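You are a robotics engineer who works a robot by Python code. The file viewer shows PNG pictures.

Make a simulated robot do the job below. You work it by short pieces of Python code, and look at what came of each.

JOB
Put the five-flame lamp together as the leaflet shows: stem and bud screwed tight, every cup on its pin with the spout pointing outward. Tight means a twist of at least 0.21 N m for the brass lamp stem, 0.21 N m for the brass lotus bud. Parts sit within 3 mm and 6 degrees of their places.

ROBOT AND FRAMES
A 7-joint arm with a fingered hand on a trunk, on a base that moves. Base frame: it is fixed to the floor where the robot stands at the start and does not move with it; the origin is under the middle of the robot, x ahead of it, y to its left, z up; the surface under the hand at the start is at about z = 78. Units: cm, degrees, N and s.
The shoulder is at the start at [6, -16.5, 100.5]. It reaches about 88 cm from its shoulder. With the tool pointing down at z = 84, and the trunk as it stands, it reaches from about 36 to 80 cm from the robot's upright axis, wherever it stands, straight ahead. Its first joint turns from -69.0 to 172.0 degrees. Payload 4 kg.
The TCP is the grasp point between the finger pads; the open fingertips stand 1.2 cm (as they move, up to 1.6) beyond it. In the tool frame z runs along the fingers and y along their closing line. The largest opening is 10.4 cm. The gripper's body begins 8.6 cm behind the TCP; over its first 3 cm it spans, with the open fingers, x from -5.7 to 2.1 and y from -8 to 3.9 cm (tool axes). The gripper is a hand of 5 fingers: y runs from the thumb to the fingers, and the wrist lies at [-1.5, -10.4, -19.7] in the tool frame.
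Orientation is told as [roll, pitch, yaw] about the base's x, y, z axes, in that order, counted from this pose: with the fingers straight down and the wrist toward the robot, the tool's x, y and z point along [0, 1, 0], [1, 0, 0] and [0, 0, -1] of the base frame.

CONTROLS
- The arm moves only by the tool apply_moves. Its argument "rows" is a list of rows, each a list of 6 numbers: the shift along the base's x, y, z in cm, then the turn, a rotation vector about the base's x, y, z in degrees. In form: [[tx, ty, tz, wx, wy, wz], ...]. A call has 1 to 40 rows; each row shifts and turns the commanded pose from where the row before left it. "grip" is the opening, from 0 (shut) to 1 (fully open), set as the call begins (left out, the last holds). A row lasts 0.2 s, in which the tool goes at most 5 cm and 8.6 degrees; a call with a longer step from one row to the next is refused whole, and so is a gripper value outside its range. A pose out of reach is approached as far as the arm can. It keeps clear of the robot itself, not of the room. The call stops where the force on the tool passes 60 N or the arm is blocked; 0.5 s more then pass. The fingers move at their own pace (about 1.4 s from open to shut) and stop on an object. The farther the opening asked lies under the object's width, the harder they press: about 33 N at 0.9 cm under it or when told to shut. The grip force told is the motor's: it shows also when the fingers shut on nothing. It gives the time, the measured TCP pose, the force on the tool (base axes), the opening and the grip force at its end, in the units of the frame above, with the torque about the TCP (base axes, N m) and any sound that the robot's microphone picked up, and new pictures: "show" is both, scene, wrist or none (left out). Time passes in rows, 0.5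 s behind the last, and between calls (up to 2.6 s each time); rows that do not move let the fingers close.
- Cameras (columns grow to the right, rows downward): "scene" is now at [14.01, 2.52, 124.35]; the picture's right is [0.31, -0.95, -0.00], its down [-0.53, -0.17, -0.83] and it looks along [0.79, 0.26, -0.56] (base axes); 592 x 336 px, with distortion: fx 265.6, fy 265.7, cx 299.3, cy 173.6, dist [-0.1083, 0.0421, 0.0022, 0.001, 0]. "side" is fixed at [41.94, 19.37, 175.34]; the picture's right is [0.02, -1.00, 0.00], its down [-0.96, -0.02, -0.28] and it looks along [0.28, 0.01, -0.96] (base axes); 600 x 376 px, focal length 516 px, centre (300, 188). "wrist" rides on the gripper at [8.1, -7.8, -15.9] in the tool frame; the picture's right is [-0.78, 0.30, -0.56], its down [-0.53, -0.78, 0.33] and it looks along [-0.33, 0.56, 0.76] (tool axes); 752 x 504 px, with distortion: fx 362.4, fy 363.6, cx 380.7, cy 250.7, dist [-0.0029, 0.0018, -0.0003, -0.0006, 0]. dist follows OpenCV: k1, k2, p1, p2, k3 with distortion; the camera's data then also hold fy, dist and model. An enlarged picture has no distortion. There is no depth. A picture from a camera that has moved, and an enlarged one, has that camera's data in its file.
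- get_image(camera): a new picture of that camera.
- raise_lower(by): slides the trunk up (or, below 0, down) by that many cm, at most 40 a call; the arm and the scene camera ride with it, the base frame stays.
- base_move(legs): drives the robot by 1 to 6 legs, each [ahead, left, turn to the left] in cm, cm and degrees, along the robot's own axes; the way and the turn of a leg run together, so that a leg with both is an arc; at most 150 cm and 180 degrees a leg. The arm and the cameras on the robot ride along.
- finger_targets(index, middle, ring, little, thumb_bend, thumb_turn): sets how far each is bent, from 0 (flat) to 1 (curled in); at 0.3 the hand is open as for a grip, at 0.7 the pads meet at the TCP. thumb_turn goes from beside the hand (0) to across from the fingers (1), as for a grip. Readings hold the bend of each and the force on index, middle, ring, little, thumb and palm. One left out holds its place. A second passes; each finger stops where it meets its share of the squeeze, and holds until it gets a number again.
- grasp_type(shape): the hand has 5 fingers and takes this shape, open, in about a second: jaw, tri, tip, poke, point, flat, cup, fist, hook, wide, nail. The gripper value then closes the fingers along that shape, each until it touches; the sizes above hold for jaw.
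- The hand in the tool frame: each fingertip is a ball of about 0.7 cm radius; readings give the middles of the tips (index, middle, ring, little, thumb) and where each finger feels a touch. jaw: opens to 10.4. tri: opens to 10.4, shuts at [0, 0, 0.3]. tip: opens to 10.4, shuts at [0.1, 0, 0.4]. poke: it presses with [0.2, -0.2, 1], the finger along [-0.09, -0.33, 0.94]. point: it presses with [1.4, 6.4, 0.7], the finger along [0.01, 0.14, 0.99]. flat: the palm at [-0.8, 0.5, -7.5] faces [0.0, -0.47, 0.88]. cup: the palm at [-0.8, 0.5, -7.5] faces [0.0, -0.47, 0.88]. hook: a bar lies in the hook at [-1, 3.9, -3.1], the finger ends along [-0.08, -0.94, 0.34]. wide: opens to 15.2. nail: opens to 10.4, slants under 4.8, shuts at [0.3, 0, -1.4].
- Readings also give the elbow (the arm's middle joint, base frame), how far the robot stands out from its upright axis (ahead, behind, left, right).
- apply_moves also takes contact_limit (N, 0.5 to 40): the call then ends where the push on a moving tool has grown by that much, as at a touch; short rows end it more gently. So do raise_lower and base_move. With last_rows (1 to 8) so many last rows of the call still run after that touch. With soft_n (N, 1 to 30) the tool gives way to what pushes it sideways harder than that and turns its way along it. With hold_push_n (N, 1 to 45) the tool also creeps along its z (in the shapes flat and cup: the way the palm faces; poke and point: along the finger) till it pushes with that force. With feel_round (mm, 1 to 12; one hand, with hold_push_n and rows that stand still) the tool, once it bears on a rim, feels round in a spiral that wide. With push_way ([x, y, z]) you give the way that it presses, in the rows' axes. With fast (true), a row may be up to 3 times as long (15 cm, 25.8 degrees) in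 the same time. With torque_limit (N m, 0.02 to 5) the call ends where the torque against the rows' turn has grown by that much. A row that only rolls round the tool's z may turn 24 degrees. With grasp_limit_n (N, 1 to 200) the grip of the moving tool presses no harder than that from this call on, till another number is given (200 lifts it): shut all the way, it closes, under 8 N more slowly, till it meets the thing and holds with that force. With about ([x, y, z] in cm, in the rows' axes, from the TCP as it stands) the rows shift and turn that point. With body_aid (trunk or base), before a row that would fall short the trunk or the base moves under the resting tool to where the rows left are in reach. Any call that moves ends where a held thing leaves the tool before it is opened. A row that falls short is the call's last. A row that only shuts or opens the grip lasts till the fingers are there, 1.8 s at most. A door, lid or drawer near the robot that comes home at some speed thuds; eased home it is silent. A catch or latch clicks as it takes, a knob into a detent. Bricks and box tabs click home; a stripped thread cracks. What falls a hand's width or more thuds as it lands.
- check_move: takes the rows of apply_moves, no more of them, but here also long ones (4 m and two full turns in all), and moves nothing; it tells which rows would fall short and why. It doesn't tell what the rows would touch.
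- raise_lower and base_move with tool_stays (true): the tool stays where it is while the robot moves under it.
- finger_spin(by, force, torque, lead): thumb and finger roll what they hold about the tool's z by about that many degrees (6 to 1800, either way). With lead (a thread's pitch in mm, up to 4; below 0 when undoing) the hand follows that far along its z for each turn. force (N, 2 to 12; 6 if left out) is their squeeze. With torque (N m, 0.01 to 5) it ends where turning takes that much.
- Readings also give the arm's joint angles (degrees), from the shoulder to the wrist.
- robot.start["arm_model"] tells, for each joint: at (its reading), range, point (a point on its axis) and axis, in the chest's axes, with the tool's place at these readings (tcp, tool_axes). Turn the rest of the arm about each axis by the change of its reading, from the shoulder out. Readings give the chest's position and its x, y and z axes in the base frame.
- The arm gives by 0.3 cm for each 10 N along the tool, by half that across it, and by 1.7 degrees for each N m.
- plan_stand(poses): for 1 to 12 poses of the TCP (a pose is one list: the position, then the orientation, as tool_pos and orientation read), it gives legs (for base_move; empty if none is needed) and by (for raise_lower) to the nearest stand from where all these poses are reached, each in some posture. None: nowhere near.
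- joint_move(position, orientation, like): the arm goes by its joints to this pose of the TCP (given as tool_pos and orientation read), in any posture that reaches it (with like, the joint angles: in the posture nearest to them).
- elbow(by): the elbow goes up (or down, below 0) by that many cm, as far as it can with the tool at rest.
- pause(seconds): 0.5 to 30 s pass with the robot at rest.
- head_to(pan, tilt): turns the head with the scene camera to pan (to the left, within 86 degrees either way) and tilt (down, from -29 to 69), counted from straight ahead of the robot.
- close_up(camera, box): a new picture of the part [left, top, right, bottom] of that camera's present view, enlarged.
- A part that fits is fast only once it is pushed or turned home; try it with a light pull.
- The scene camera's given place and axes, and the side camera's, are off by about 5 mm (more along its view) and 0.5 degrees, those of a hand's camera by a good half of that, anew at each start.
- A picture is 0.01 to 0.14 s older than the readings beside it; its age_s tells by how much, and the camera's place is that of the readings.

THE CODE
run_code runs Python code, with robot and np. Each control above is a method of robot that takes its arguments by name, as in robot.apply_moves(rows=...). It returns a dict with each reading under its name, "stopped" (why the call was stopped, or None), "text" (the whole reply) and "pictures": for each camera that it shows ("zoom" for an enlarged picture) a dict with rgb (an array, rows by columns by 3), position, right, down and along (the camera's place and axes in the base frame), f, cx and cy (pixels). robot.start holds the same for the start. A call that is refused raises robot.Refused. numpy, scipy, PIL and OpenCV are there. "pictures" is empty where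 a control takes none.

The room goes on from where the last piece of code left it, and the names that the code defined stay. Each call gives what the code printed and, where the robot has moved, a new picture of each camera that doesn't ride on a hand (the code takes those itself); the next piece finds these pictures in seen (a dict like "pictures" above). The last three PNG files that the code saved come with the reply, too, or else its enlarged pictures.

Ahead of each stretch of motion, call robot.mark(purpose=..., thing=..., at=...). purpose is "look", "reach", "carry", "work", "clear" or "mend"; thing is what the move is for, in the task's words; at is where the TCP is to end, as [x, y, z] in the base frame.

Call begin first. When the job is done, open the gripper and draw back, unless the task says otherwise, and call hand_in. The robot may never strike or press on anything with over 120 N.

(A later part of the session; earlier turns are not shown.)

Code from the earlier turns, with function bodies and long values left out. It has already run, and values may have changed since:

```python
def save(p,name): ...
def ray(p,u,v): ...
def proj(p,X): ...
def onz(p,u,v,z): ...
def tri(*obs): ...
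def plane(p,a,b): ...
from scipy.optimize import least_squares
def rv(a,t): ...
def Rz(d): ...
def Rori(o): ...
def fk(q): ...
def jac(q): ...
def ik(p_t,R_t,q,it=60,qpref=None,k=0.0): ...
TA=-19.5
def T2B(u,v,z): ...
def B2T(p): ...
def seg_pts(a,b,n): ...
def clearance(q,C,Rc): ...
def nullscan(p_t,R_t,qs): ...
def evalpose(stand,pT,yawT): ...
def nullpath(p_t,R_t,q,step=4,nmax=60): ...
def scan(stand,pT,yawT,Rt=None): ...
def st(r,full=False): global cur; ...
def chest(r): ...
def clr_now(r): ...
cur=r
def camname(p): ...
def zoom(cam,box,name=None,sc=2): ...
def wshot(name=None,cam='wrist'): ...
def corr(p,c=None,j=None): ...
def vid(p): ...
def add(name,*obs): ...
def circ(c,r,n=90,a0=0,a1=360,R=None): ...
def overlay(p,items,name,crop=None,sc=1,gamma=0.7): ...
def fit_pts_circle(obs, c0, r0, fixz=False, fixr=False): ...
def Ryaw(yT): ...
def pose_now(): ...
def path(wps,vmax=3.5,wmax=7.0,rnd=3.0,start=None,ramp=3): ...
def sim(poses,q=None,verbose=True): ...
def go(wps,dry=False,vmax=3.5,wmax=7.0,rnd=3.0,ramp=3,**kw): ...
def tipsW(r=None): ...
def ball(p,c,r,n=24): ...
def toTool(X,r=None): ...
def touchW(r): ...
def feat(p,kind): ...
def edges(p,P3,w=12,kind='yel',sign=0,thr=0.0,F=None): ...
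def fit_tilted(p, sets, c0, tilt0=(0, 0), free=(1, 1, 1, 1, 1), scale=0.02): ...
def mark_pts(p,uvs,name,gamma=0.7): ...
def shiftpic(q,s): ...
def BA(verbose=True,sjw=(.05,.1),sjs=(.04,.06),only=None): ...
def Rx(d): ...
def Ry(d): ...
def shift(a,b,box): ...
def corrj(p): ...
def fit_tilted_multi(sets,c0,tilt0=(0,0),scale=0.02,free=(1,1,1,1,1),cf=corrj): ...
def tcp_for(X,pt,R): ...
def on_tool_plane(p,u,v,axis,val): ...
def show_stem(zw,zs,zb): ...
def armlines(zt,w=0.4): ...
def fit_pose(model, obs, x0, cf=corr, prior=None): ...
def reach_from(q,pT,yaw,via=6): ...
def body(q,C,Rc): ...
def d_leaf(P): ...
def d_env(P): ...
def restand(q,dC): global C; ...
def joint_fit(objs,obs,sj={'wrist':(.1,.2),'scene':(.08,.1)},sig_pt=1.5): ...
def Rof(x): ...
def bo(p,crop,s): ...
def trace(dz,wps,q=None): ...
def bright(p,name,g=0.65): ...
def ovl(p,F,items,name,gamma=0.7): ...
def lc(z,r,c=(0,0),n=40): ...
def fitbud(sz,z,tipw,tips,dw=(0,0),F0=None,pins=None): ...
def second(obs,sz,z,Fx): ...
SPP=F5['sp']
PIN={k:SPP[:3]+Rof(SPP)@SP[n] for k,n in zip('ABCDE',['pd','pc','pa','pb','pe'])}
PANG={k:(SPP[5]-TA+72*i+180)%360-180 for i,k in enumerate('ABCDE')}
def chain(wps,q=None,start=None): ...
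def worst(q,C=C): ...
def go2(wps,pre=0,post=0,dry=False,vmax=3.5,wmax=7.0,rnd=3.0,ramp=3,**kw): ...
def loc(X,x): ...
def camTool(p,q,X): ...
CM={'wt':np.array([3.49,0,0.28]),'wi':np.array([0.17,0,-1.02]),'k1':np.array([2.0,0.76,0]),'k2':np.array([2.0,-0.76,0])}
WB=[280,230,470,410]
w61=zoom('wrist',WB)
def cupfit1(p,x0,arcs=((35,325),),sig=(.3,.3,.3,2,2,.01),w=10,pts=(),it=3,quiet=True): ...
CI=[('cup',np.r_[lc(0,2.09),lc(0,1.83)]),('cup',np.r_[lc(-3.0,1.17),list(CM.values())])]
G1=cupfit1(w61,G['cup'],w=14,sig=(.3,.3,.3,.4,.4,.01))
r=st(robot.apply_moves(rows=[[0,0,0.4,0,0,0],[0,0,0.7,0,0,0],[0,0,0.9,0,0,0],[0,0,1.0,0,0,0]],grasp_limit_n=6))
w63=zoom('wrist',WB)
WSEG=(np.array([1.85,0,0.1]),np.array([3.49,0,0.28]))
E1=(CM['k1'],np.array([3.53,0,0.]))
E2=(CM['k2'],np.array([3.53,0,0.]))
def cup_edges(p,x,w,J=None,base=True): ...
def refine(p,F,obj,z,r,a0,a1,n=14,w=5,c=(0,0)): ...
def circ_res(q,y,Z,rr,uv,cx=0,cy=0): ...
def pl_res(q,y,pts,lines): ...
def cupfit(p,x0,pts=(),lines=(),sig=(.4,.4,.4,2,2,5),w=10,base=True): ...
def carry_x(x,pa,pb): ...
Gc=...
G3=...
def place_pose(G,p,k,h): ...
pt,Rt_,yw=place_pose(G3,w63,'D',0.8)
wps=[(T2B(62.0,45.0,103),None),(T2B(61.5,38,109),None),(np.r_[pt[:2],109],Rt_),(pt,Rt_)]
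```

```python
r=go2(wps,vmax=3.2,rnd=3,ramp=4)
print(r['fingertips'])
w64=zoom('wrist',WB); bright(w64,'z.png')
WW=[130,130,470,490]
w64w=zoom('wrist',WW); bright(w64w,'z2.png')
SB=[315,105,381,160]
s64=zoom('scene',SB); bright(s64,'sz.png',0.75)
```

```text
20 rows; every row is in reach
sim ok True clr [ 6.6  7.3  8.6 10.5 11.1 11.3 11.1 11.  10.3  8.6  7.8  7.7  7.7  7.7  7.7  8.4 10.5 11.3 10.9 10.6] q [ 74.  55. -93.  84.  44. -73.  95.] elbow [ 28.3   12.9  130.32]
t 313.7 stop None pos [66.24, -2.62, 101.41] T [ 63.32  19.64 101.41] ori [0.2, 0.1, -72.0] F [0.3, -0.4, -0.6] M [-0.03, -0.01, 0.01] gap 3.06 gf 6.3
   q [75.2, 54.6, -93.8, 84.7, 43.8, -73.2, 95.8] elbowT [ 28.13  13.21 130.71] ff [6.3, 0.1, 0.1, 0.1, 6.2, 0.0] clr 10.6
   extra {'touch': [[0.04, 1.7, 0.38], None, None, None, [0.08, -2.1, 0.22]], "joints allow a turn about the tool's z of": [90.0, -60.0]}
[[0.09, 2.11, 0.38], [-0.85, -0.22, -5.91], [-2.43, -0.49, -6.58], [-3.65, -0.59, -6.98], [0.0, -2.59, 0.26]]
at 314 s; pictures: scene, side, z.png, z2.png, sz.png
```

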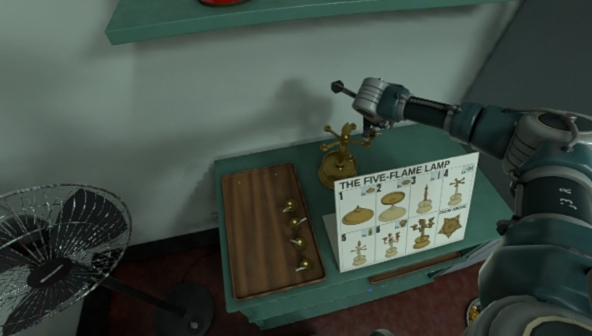

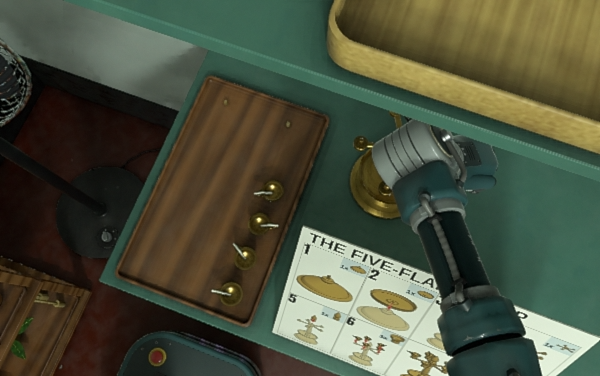

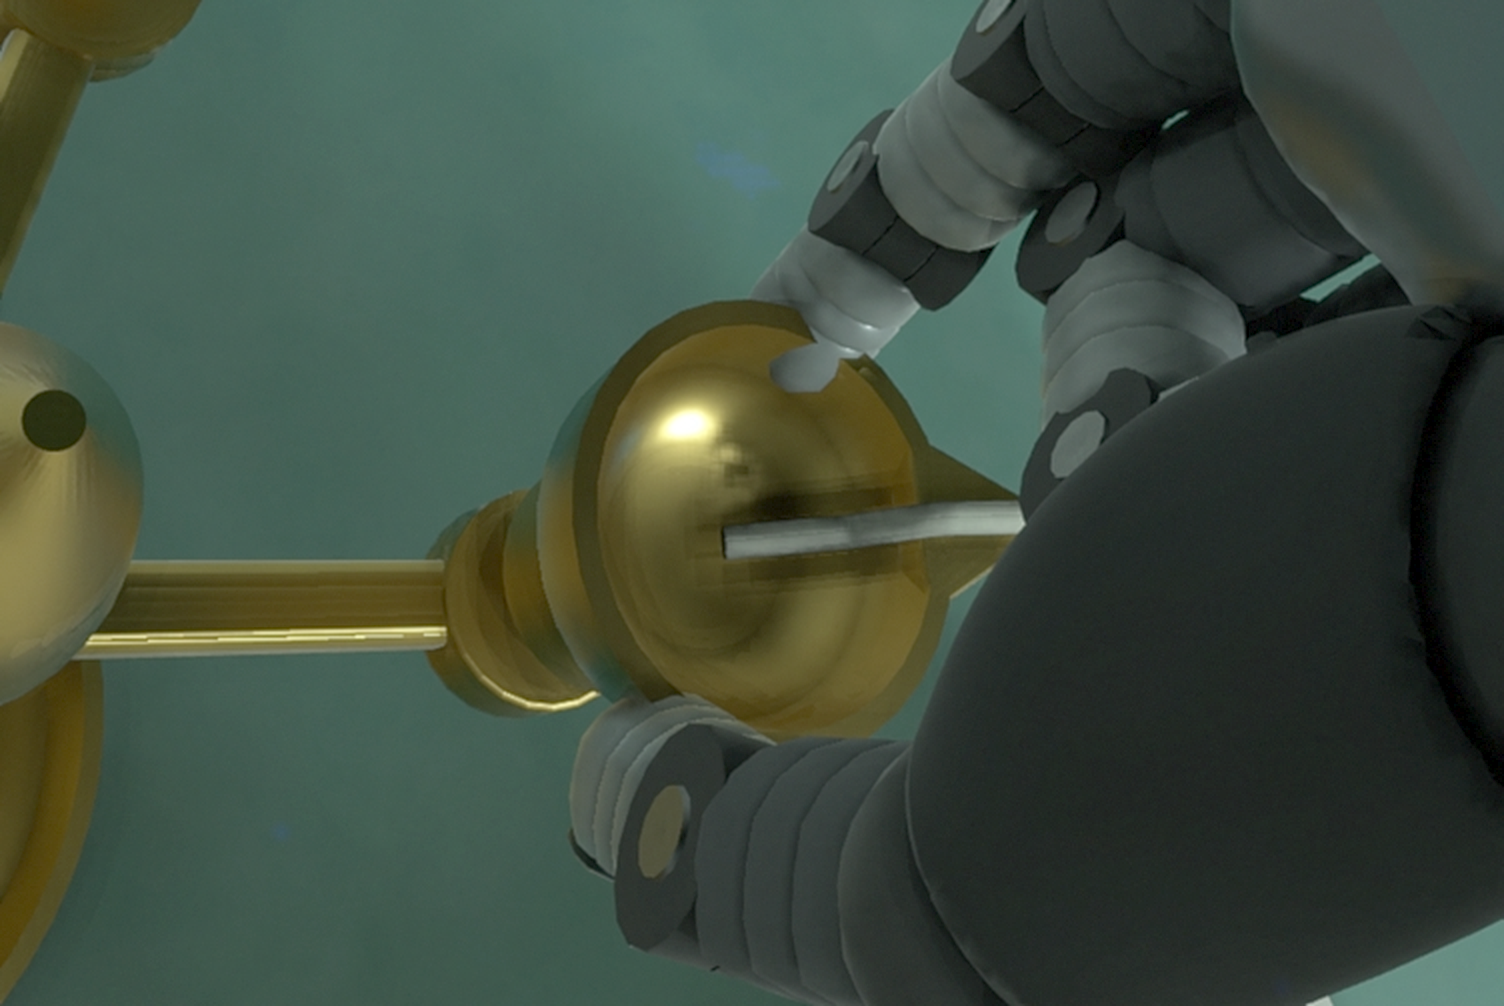

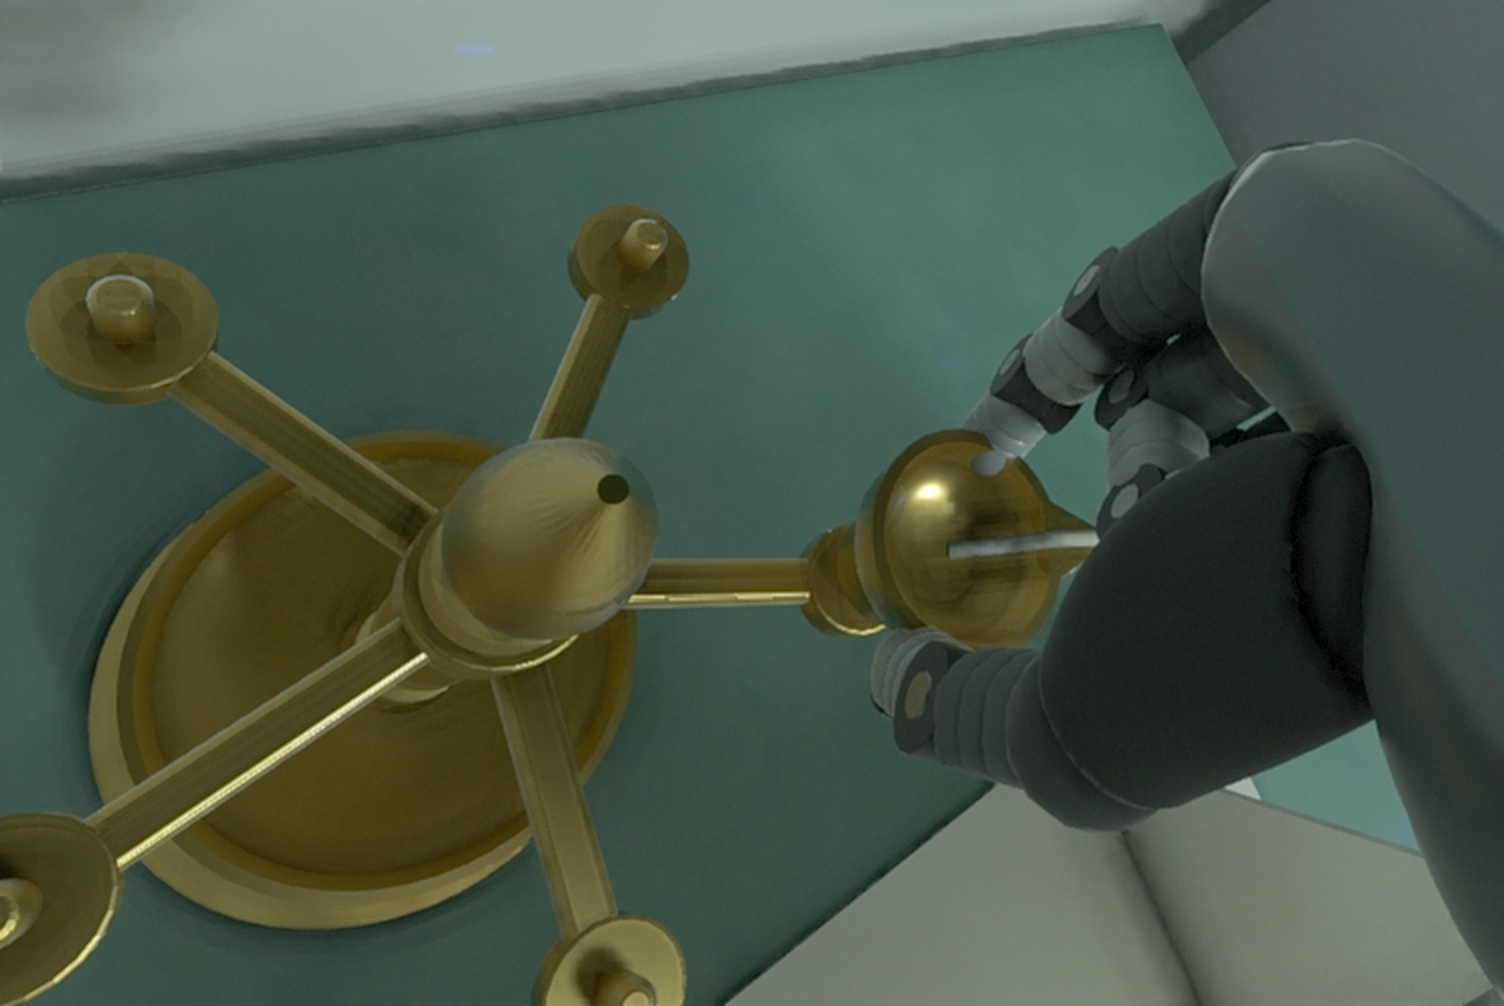

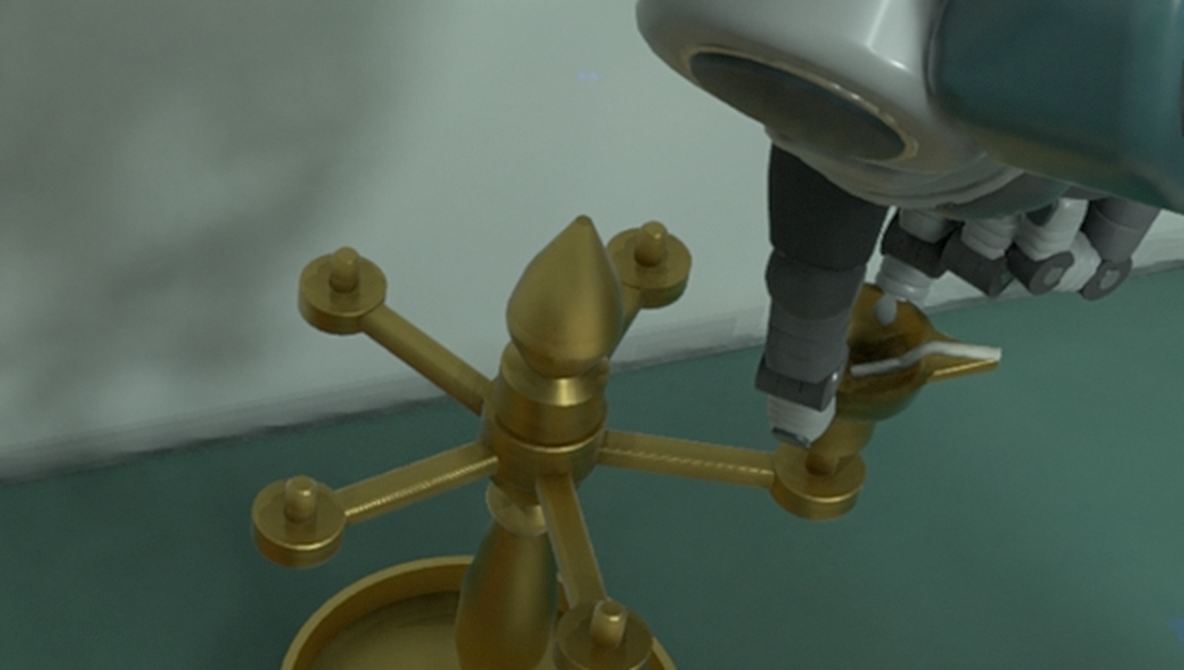

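```python
KN=dict(zip('ABCDE',['pd','pc','pa','pb','pe']))
def pinL(k,R=7.2,z=0.2): a=np.radians(72*'ABCDE'.index(k)); return np.array([R*np.cos(a),R*np.sin(a),z])
wA=zoom('wrist',[100,200,200,290]); bright(wA,'a.png')
wE=zoom('wrist',[240,190,320,260]); bright(wE,'e.png')
wD=zoom('wrist',[305,295,385,365]); bright(wD,'d.png')
```

```text
at 314 s; pictures: a.png, e.png, d.png
```

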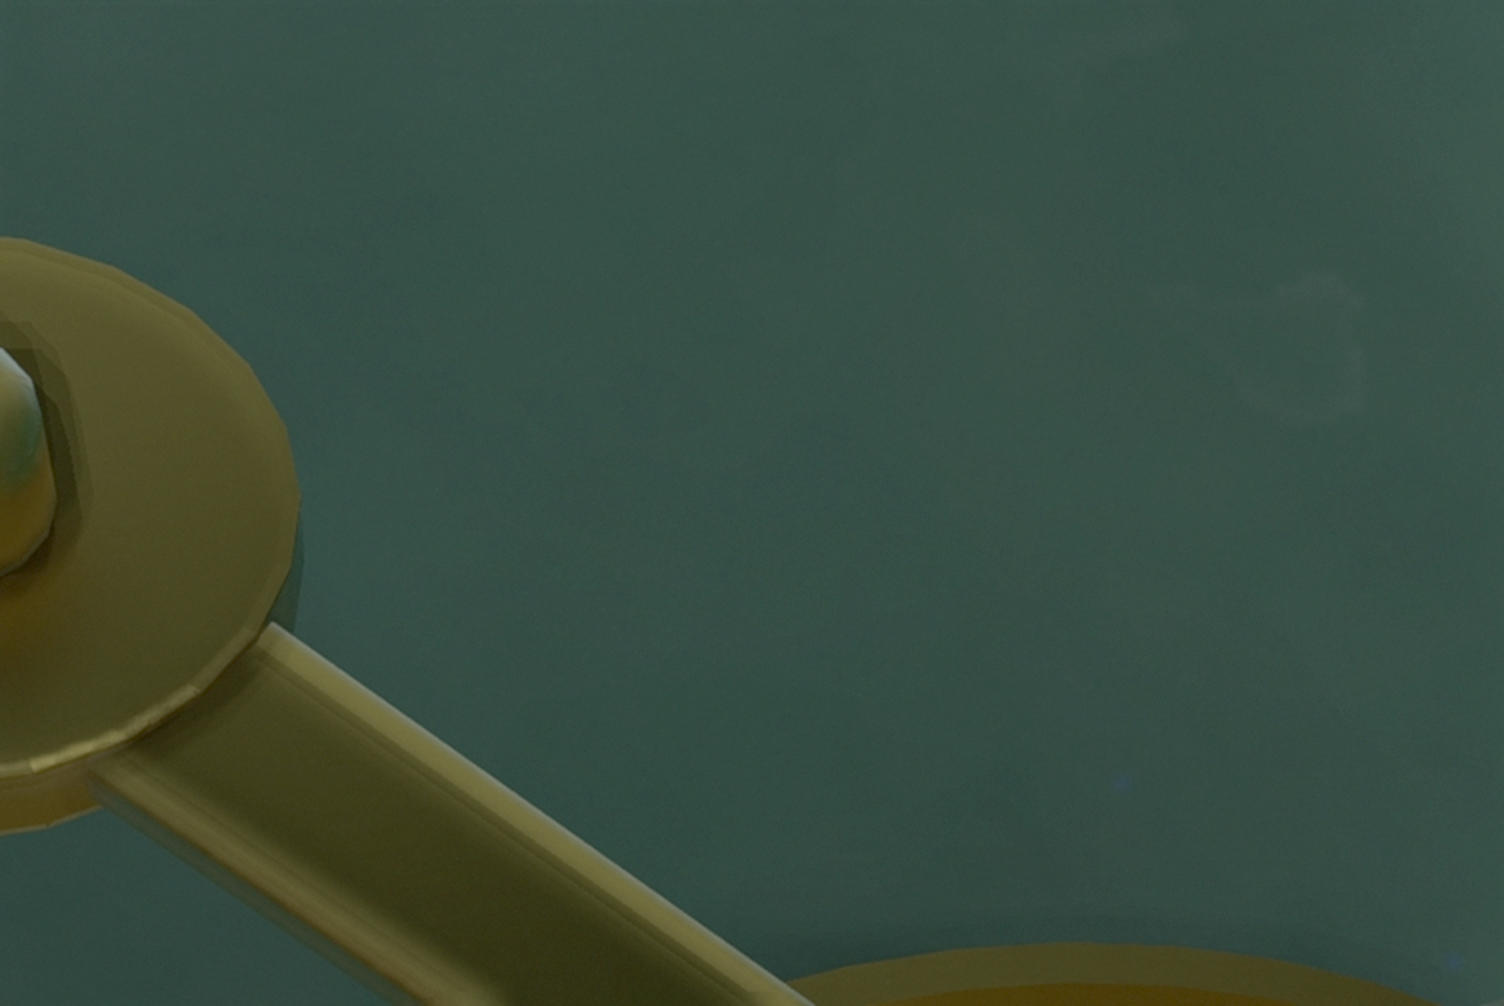

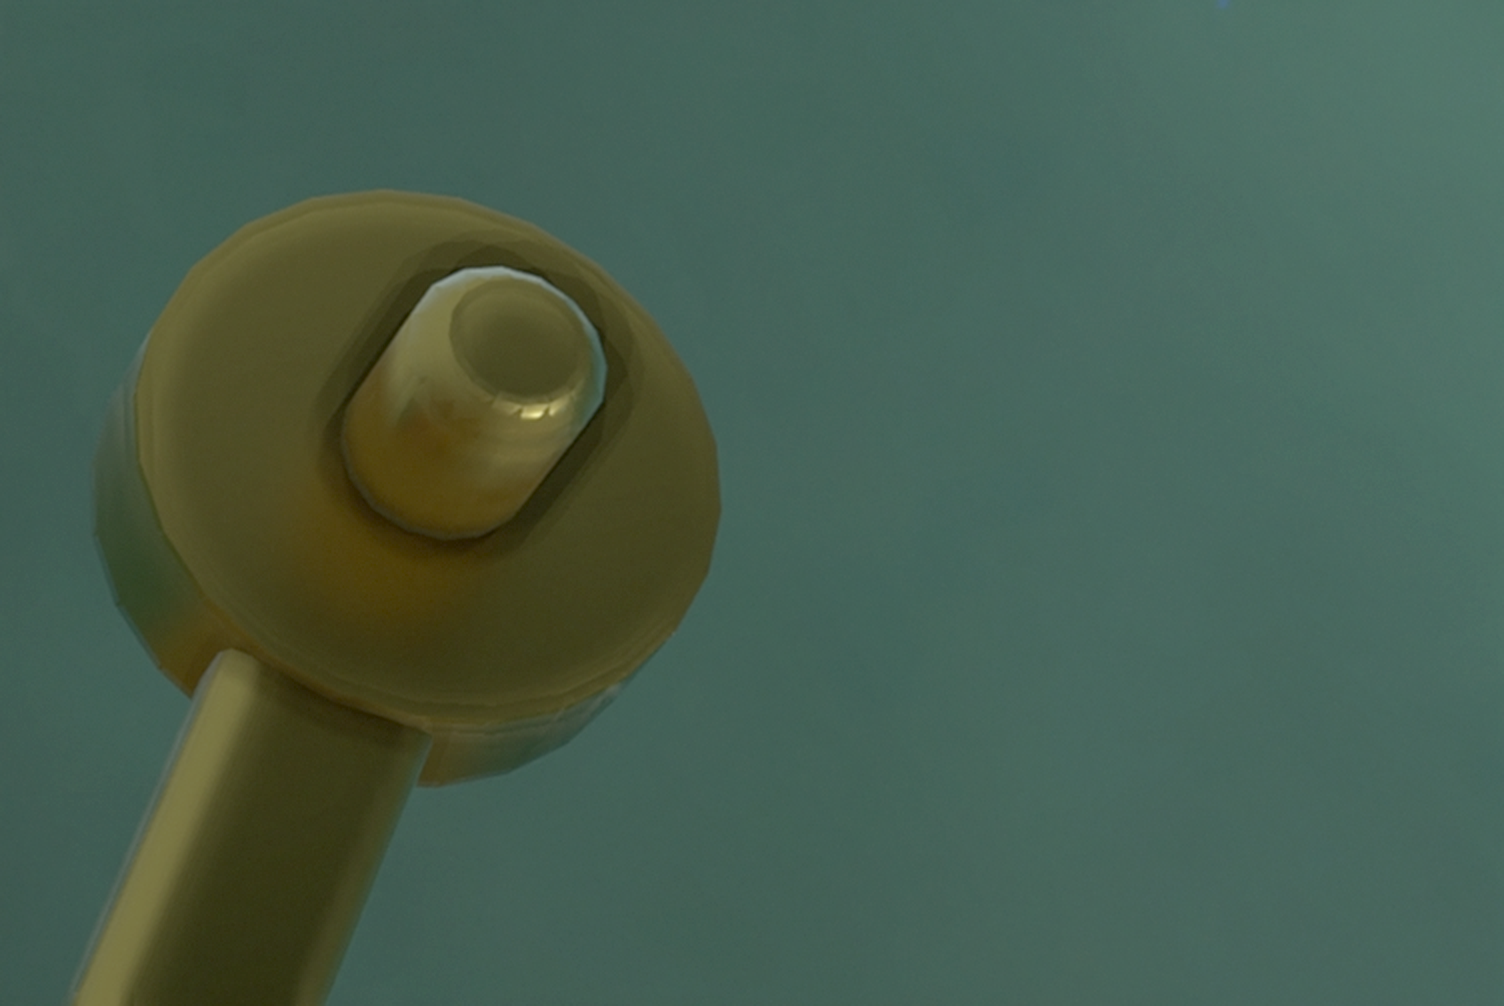

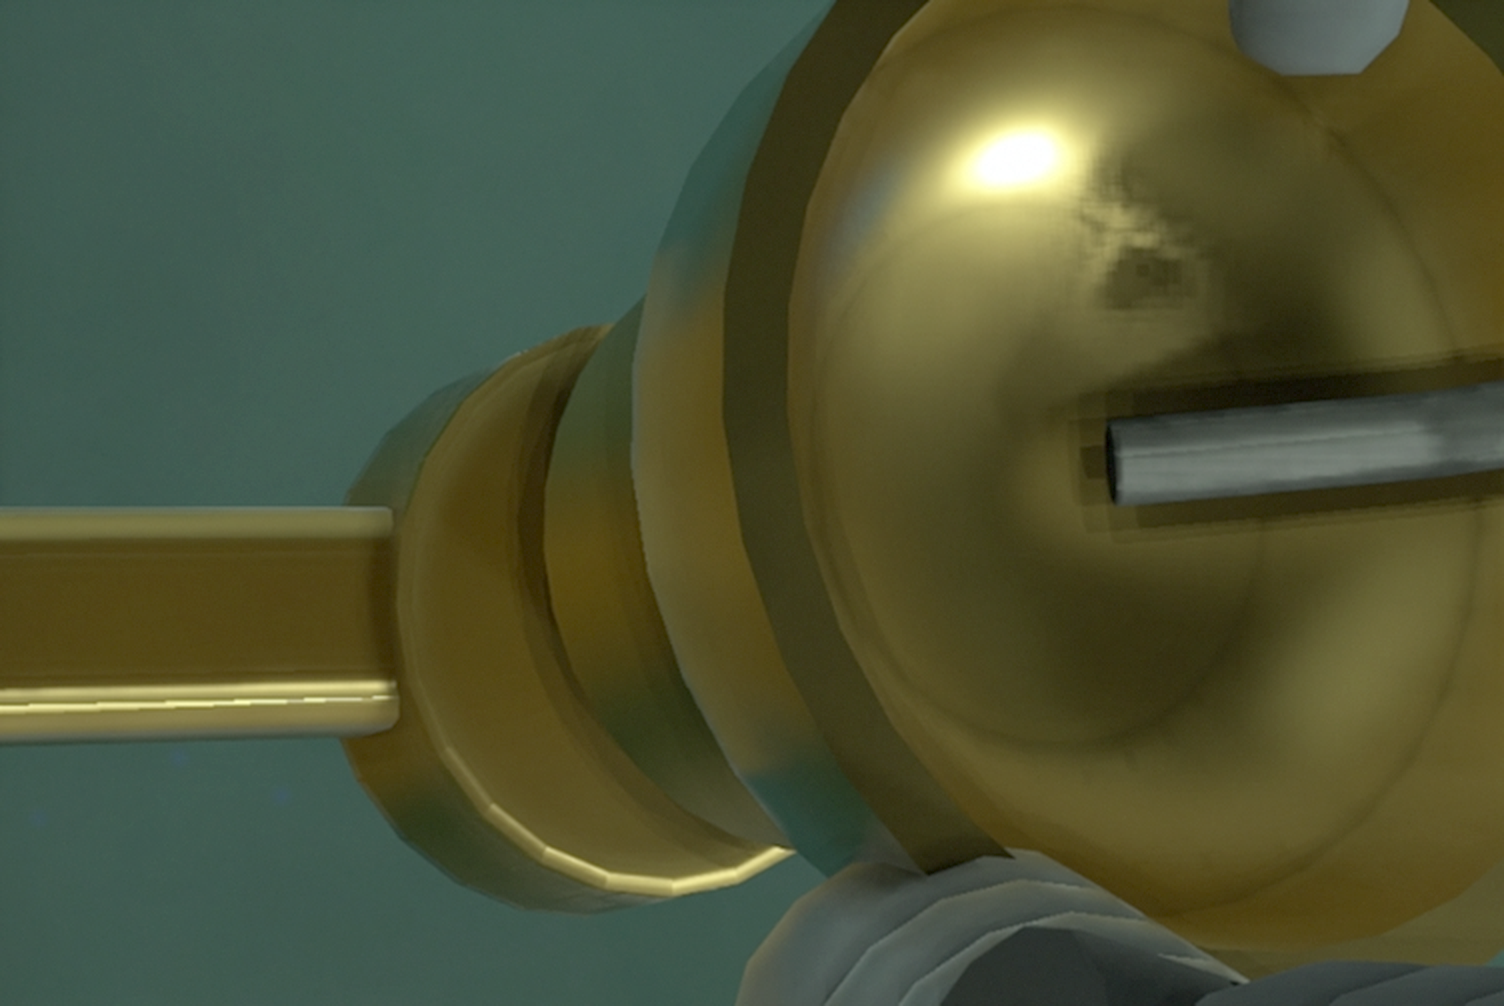

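```python
Et=np.array([(380,190),(460,198),(540,228),(610,280),(670,347),(718,445),(720,510),(708,570),(673,632),(520,724),(420,727),(260,660),(200,590),(160,525),(136,450),(137,375),(150,330),(190,268),(245,223),(310,198)],float)
Eb=np.array([(95,470),(94,535),(118,605),(160,668),(440,786),(505,773),(565,745)],float)
Ep=np.array([(343,430),(350,475),(380,515),(420,536),(470,539),(505,520)],float)
Dt=np.array([(600,326),(520,353),(465,400),(420,465),(398,560),(398,620),(412,700),(440,762),(487,820),(542,864),(607,890),(672,897),(738,882),(790,853)],float)
Db=np.array([(388,432),(346,497),(343,740),(360,783),(402,840),(460,885),(527,909),(590,913)],float)
At=np.array([(10,237),(110,266),(190,310),(250,365),(288,430),(301,505),(292,560),(200,695),(110,750),(35,775)],float)
spts=[(w64w,'A',119,298),(w64w,'C',635,1000),(wE,'E',517,338),(s64,'A',346,254),(s64,'B',300,484),(s64,'C',610,608),(s64,'E',655,229)]
def res(y):
    x=y[:6]; rp,zt,zb,rpin,zbud,RR=y[6:12]; Jw=y[12:18]; Js=y[18:24]
    Q={id(p):corr(p,None,Jw if p['_cam']=='wrist' else Js) for p in (w64w,wE,wD,wA,s64)}; R=Rof(x); out=[]
    for p,k,u,v in spts: out.append((proj(Q[id(p)],x[:3]+R@pinL(k,RR))-[u,v])/(3 if p is wE else 1.2))
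    out.append((proj(Q[id(w64w)],x[:3]+R@[0,0,zbud])-[613,489])/1.2); out.append((proj(Q[id(s64)],x[:3]+R@[0,0,zbud])-[583,220])/1.2)
    for p,k,uv,z_,r_ in [(wE,'E',Et,zt,rp),(wE,'E',Eb,zb,rp),(wE,'E',Ep,zt+.04,rpin),(wD,'D',Dt,zt,rp),(wD,'D',Db,zb,rp),(wA,'A',At,zt,rp)]:
        c=pinL(k,RR); out.append(circ_res(Q[id(p)],x,np.full(len(uv),z_),r_,uv,c[0],c[1])/0.012)
    out+=[(x-SPP)/[.1,.1,.1,.3,.3,2],Jw/[.1,.1,.1,.2,.2,.2],Js/[.08,.08,.08,.1,.1,.1],[(RR-7.2)/.02]]
    return out
s=least_squares(lambda y:np.concatenate(res(y)),np.r_[SPP,1.2,-.95,-1.6,.35,6.38,7.2,np.zeros(12)],loss='soft_l1',x_scale=.1)
print(s.x[:12],np.sqrt(np.diag(np.linalg.inv(s.jac.T@s.jac)))[:12]); print([round(float(np.sqrt(np.mean(np.square(r_)))),1) for r_ in res(s.x)]); print(s.x[12:])
```

```text
[71.18  2.69 97.64  0.05  0.14  9.24  1.2  -0.92 -1.66  0.4   6.43  7.21] [0.07 0.08 0.1  0.18 0.17 0.14 0.   0.03 0.04 0.01 0.06 0.02]
[1.4, 4.6, 0.9, 0.3, 0.6, 0.8, 0.4, 1.0, 0.7, 1.2, 0.7, 0.7, 0.7, 0.7, 0.5, 0.6, 0.6, 0.1, 0.4]
[-0.02  0.01  0.08 -0.2  -0.04  0.02 -0.01  0.    0.   -0.01 -0.01 -0.02]
at 314 s; pictures: none, as the robot has not moved
```

```python
PR,PZT,PZB,BUDZ=1.2,-0.92,-1.66,6.43; SPP=s.x[:6].copy()
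PIN={k:SPP[:3]+Rof(SPP)@pinL(k) for k in 'ABCDE'}; PANG={k:(SPP[5]-TA+72*i+180)%360-180 for i,k in enumerate('ABCDE')}
def pad_edges(p,x,J,keys,w):
    q=corr(p,None,J); Fx={'sp':x,'_J':{vid(p):J}}; E=[]
    for k in keys:
        c=pinL(k); cam=(q['position']-x[:3])@Rof(x)-c; az=np.degrees(np.arctan2(cam[1],cam[0])); inw=72*'ABCDE'.index(k)+180
        for a in np.arange(0,360,9.0):
            if abs((a-inw+180)%360-180)<32: continue
            d=abs((a-az+180)%360-180)
            if 80<d<100: continue
            z_=PZB if d<90 else PZT
            E+=[(z_,PR,uv,c[0],c[1]) for uv in refine(p,Fx,'sp',z_,PR,a,a,n=1,w=w,c=c[:2])]
    return E
def hidden(q,X,xc,r=None):
    """is the point hidden by the held cup or by the pinch (rough)"""
    r=r or cur; o=q['position']; d=X-o; L=np.linalg.norm(d); d=d/L; Rt=Rori(r['orientation']); tp=np.array(r['tool_pos'])
    S=[(xc[:3]+[0,0,-0.5],2.1),(xc[:3]+[0,0,-1.2],1.75),(xc[:3]+[0,0,-2.6],1.22)] if xc is not None else []
    S+=[(tp+Rt@np.array(c_),r_) for c_,r_ in [((0,-2.6,.3),.85),((0,-3.4,-1),1.1),((0,-4.2,-2.6),1.2),((0,-4.4,-4.5),1.8),((0,-4,-7),2.3),((0,2.1,.4),.85),((0,3,-1),1),((0,4,-3),1.1),((-2,1,-6),3.0),((-1,-1,-10),4.5)]]
    for c_,r_ in S:
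        t=(c_-o)@d
        if t<L and np.linalg.norm(c_-o-t*d)<r_: return True
    return False
def relfit(k,cupw,G0,sp_pics,cup_pts=(),sp_pts=(),sp_circ=(),cup_circ=(),J0=None,w0=7):
    """cupw: wrist picture with cupfit G0; sp_pics: [(pic,keys)]; cup_pts/sp_pts: (pic,local,u,v); *_circ: (pic,z,r,uvs[,key])"""
    y0=np.r_[SPP,G0['cup'],np.zeros(12)]; y=y0.copy()
    if J0 is not None: y[12:]=J0
    sg=np.r_[.1,.1,.1,.25,.25,1.0,.5,.5,.5,3,3,5,.12,.12,.12,.25,.25,.25,.1,.1,.1,.1,.1,.1]
    JJ=lambda y,p: y[12:18] if p['_cam']=='wrist' else y[18:24]
    CE=G0['E']; Z=np.array([e[0] for e in CE]); rr=np.array([e[1] for e in CE]); uv=np.array([e[2] for e in CE])
    PE=[]
    def res(y):
        Q={}
        def cam(p):
            if id(p) not in Q: Q[id(p)]=corr(p,None,JJ(y,p))
            return Q[id(p)]
        xs,xc=y[:6],y[6:12]; q=cam(cupw)
        out=[circ_res(q,xc,Z,rr,uv)/0.015,pl_res(q,xc,G0['pts'],G0['lines'])]
        for p,L,u,v in cup_pts: out.append(pl_res(cam(p),xc,[(L,u,v)],[])*(2 if p['_cam']=='scene' else 1))
        for p,L,u,v in sp_pts: out.append(pl_res(cam(p),xs,[(L,u,v)],[])*(2 if p['_cam']=='scene' else 1))
        for p,z_,r_,U in cup_circ: out.append(circ_res(cam(p),xc,np.full(len(U),z_),r_,np.array(U,float))/0.025)
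        for p,z_,r_,U,kk in sp_circ: c=pinL(kk); out.append(circ_res(cam(p),xs,np.full(len(U),z_),r_,np.array(U,float),c[0],c[1])/(0.012 if p['_cam']=='wrist' else 0.025))
        for p,A in PE: out.append(circ_res(cam(p),xs,A[0],PR,A[1],A[2],A[3])/(0.02 if p['_cam']=='wrist' else 0.035))
        out.append((y-y0)/sg); return out
    for itn in range(4):
        if itn>0 or not sp_pts:
            PE=[]
            for p,keys in sp_pics:
                q=corr(p,None,JJ(y,p)); E=pad_edges(p,y[:6],JJ(y,p),keys,(w0 if itn<2 else 4)*(1 if p['_cam']=='wrist' else .6))
                E=[e for e in E if not hidden(q,onz(q,*e[2],y[2]+e[0]),y[6:12])]
                if E: PE.append((p,(np.array([e[0] for e in E]),np.array([e[2] for e in E]),np.array([e[3] for e in E]),np.array([e[4] for e in E]))))
        s=least_squares(lambda y:np.concatenate(res(y)),y,loss='cauchy' if itn else 'soft_l1',f_scale=1.5,x_scale=.1); y=s.x
    print('res',[(len(r_),round(float(np.median(np.abs(r_))),1)) for r_ in res(y) if len(r_)])
    f=lambda y: y[6:9]+Rof(y[6:12])@[0,0,-3.0]-(y[:3]+Rof(y[:6])@pinL(k))
    Jf=np.array([(f(y+1e-4*e)-f(y))/1e-4 for e in np.eye(24)]).T; sd=np.sqrt(np.diag(Jf@np.linalg.inv(s.jac.T@s.jac)@Jf.T))
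    dy=(y[11]-y[5]-72*'ABCDE'.index(k)+180)%360-180
    print('sp',y[:6],'cup',y[6:12]); print('bottom - pin top',np.round(f(y),3),'+-',np.round(sd,3),'tilt',y[9:11]-y[3:5],'yaw err %.1f'%dy)
    Fx={'sp':y[:6],'cup':y[6:12],'_J':{},'d':f(y),'dy':dy,'J':y[12:]}
    for p in [cupw]+[p for p,_ in sp_pics]: Fx['_J'][vid(p)]=JJ(y,p)
    return Fx
SI=[('sp',np.concatenate([lc(PZT,PR,pinL(k)[:2],24) for k in 'ABCDE'])),('sp',np.array([pinL(k) for k in 'ABCDE']+[[0,0,BUDZ]]))]
G4=cupfit(w64,carry_x(G3['cup'],w63,w64),pts=[(CM['wi'],726,542),(CM['k1'],931,445),(CM['k2'],951,598)],lines=[(WSEG,1000,518),(E1,1010,492)])
H=relfit('D',w64,G4,[(w64w,'ABCE'),(wE,'E'),(wD,'D'),(s64,'ABCDE')],cup_pts=[(s64,CM['wt'],1001,354),(s64,CM['wi'],852,371)],
  sp_pts=[(w64w,pinL('A'),119,298),(wE,pinL('E'),517,338),(w64w,[0,0,BUDZ],613,489),(s64,pinL('A'),346,254),(s64,pinL('B'),300,484),(s64,pinL('C'),610,608),(s64,pinL('E'),655,229),(s64,[0,0,BUDZ],583,220)],
  sp_circ=[(wD,PZT,PR,Dt,'D')])
ovl(s64,H,CI+SI,'sz.png'); ovl(wD,H,CI+SI,'z.png')
```

```text
cup [  66.21   -2.3   101.55    0.44   -1.56 -133.68] n 69 inl 69 base 13 | tool rim [ 0.07 -0.31 -0.14] bottom [ 0.14 -0.3   2.86] o -61.7 ptres [ 0.2 -0.5  0.8 -0.8  0.8  2.1  0.3 -0.6]
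res [(69, 0.5), (8, 0.6), (2, 1.2), (2, 1.2), (2, 1.2), (2, 0.6), (2, 1.5), (2, 0.6), (2, 1.6), (2, 0.3), (2, 1.1), (2, 1.5), (14, 0.6), (75, 0.6), (27, 0.2), (9, 0.2), (109, 0.4), (24, 0.2)]
sp [71.23  2.67 97.66  0.01  0.12  9.28] cup [  66.18   -2.35  101.36    0.48   -1.82 -133.58]
bottom - pin top [0.11 0.12 0.49] +- [0.01 0.01 0.02] tilt [ 0.47 -1.94] yaw err 1.1
at 314 s; pictures: sz.png, z.png
```

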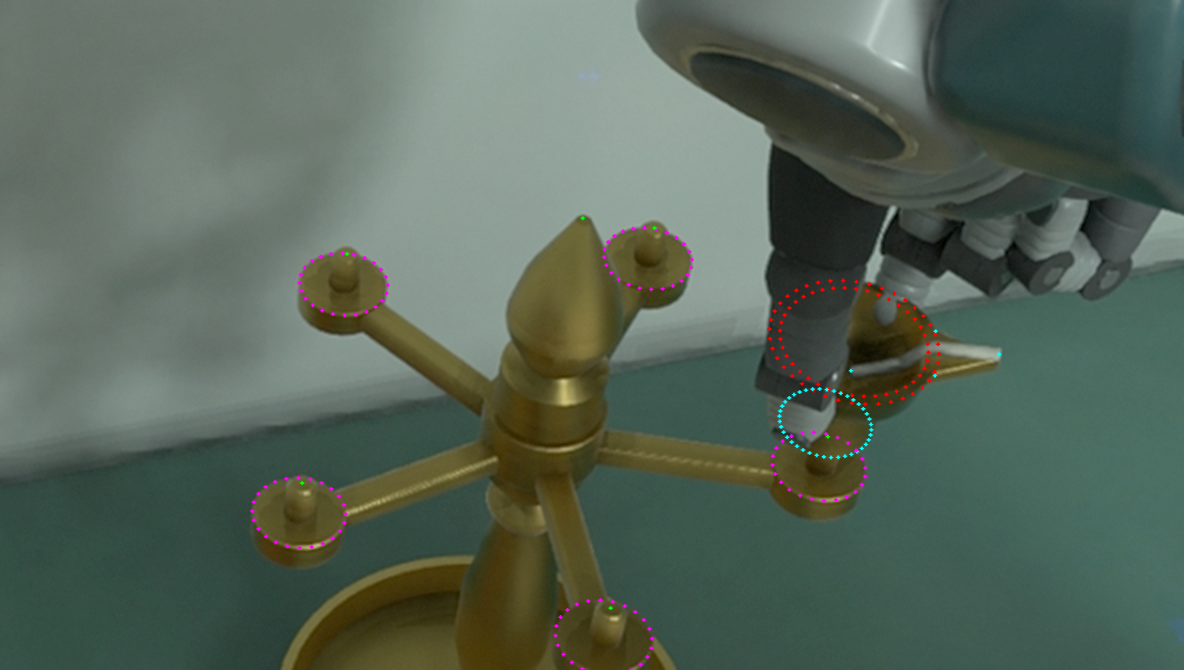

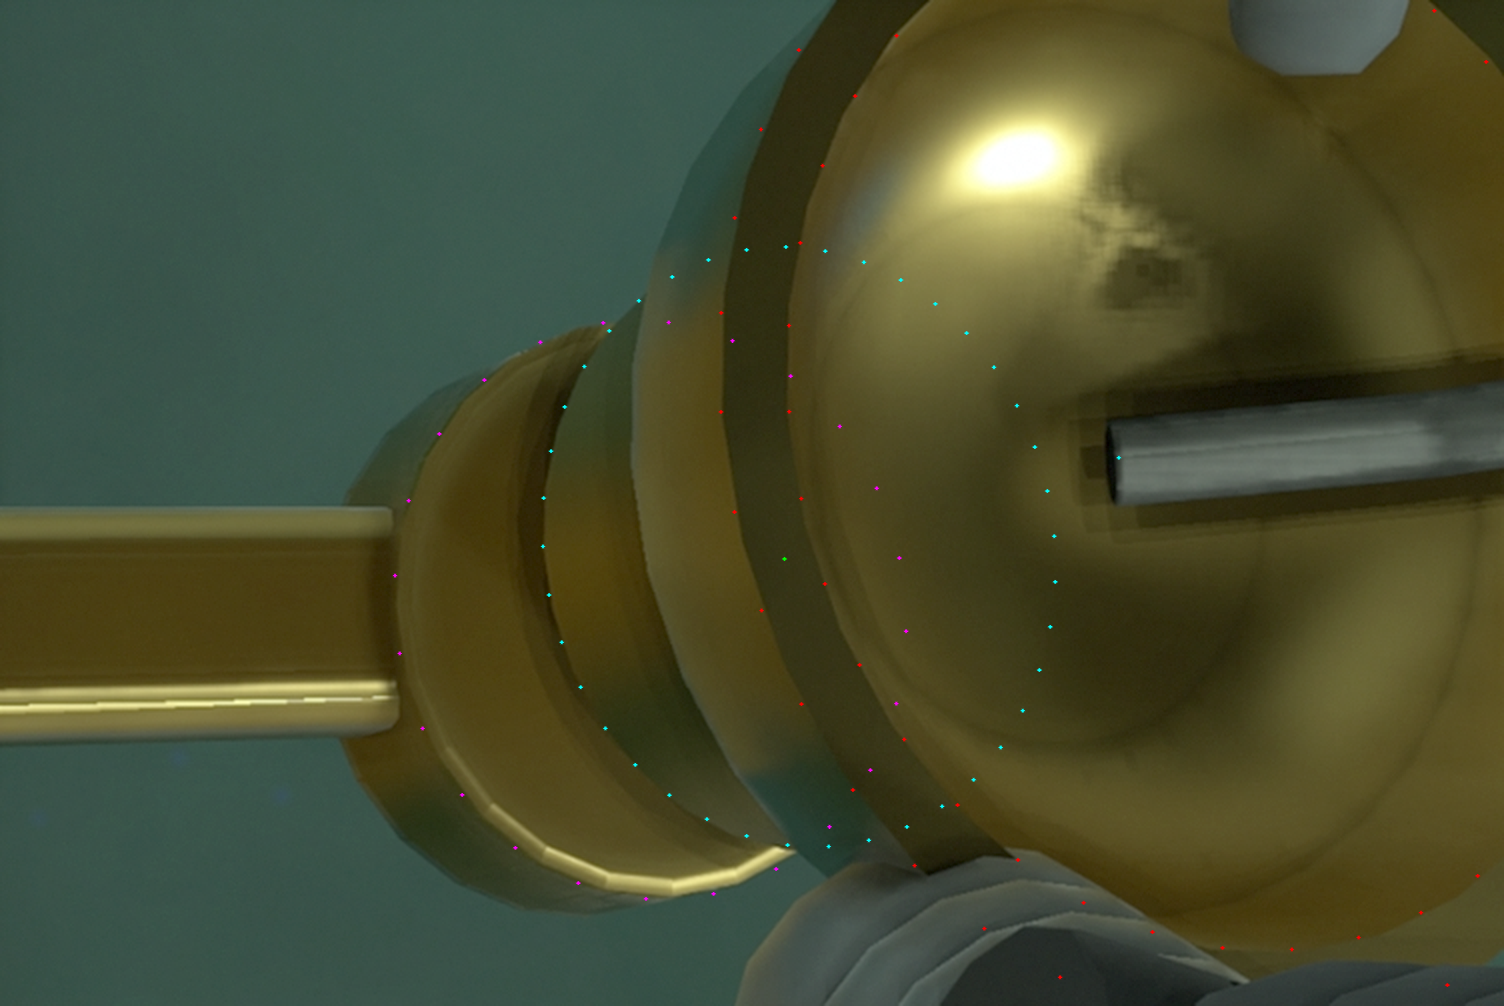

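```python
def fine(H,dz,n=2,tilt=0.0,**kw):
    d=H['d']; p0,R0_=pose_now(); ab=H['cup'][:3]+Rof(H['cup'])@[0,0,-3.0]-p0
    t=-(H['cup'][3:5]-H['sp'][3:5])*tilt
    rows=[[float(a) for a in [-d[0]/n,-d[1]/n,dz/n,t[0]/n,t[1]/n,-H['dy']/n]]]*n
    return st(robot.apply_moves(rows=rows,about=[float(a) for a in ab],**kw))
r=fine(H,-0.3,tilt=0.7,contact_limit=3)
def look(k,Gprev,wprev,pts,lines,tag):
    global wD
    w=zoom('wrist',WB); ww=zoom('wrist',WW); sc=zoom('scene',SB); wD=zoom('wrist',[305,295,385,365])
    return w,ww,sc,wD
w65,w65w,s65,wD65=look('D',0,0,0,0,0)
bright(w65,'z.png'); bright(s65,'sz.png',.75)
```

```text
t 314.6 stop None pos [66.32, -2.66, 101.03] T [ 63.4   19.63 101.03] ori [-1.3, 0.4, -73.0] F [-0.1, -0.7, -0.2] M [0.03, -0.02, 0.0] gap 3.09 gf 6.3
   q [75.2, 53.5, -93.9, 83.1, 44.5, -74.5, 95.3] elbowT [ 28.7   13.37 130.22] ff [6.3, 0.1, 0.1, 0.0, 6.2, 0.0] clr 10.7
   extra {'touch': [[0.03, 1.73, 0.23], None, None, None, [0.08, -2.07, 0.25]], "joints allow a turn about the tool's z of": [80.0, -140.0]}
at 315 s; pictures: scene, side, z.png, sz.png
```

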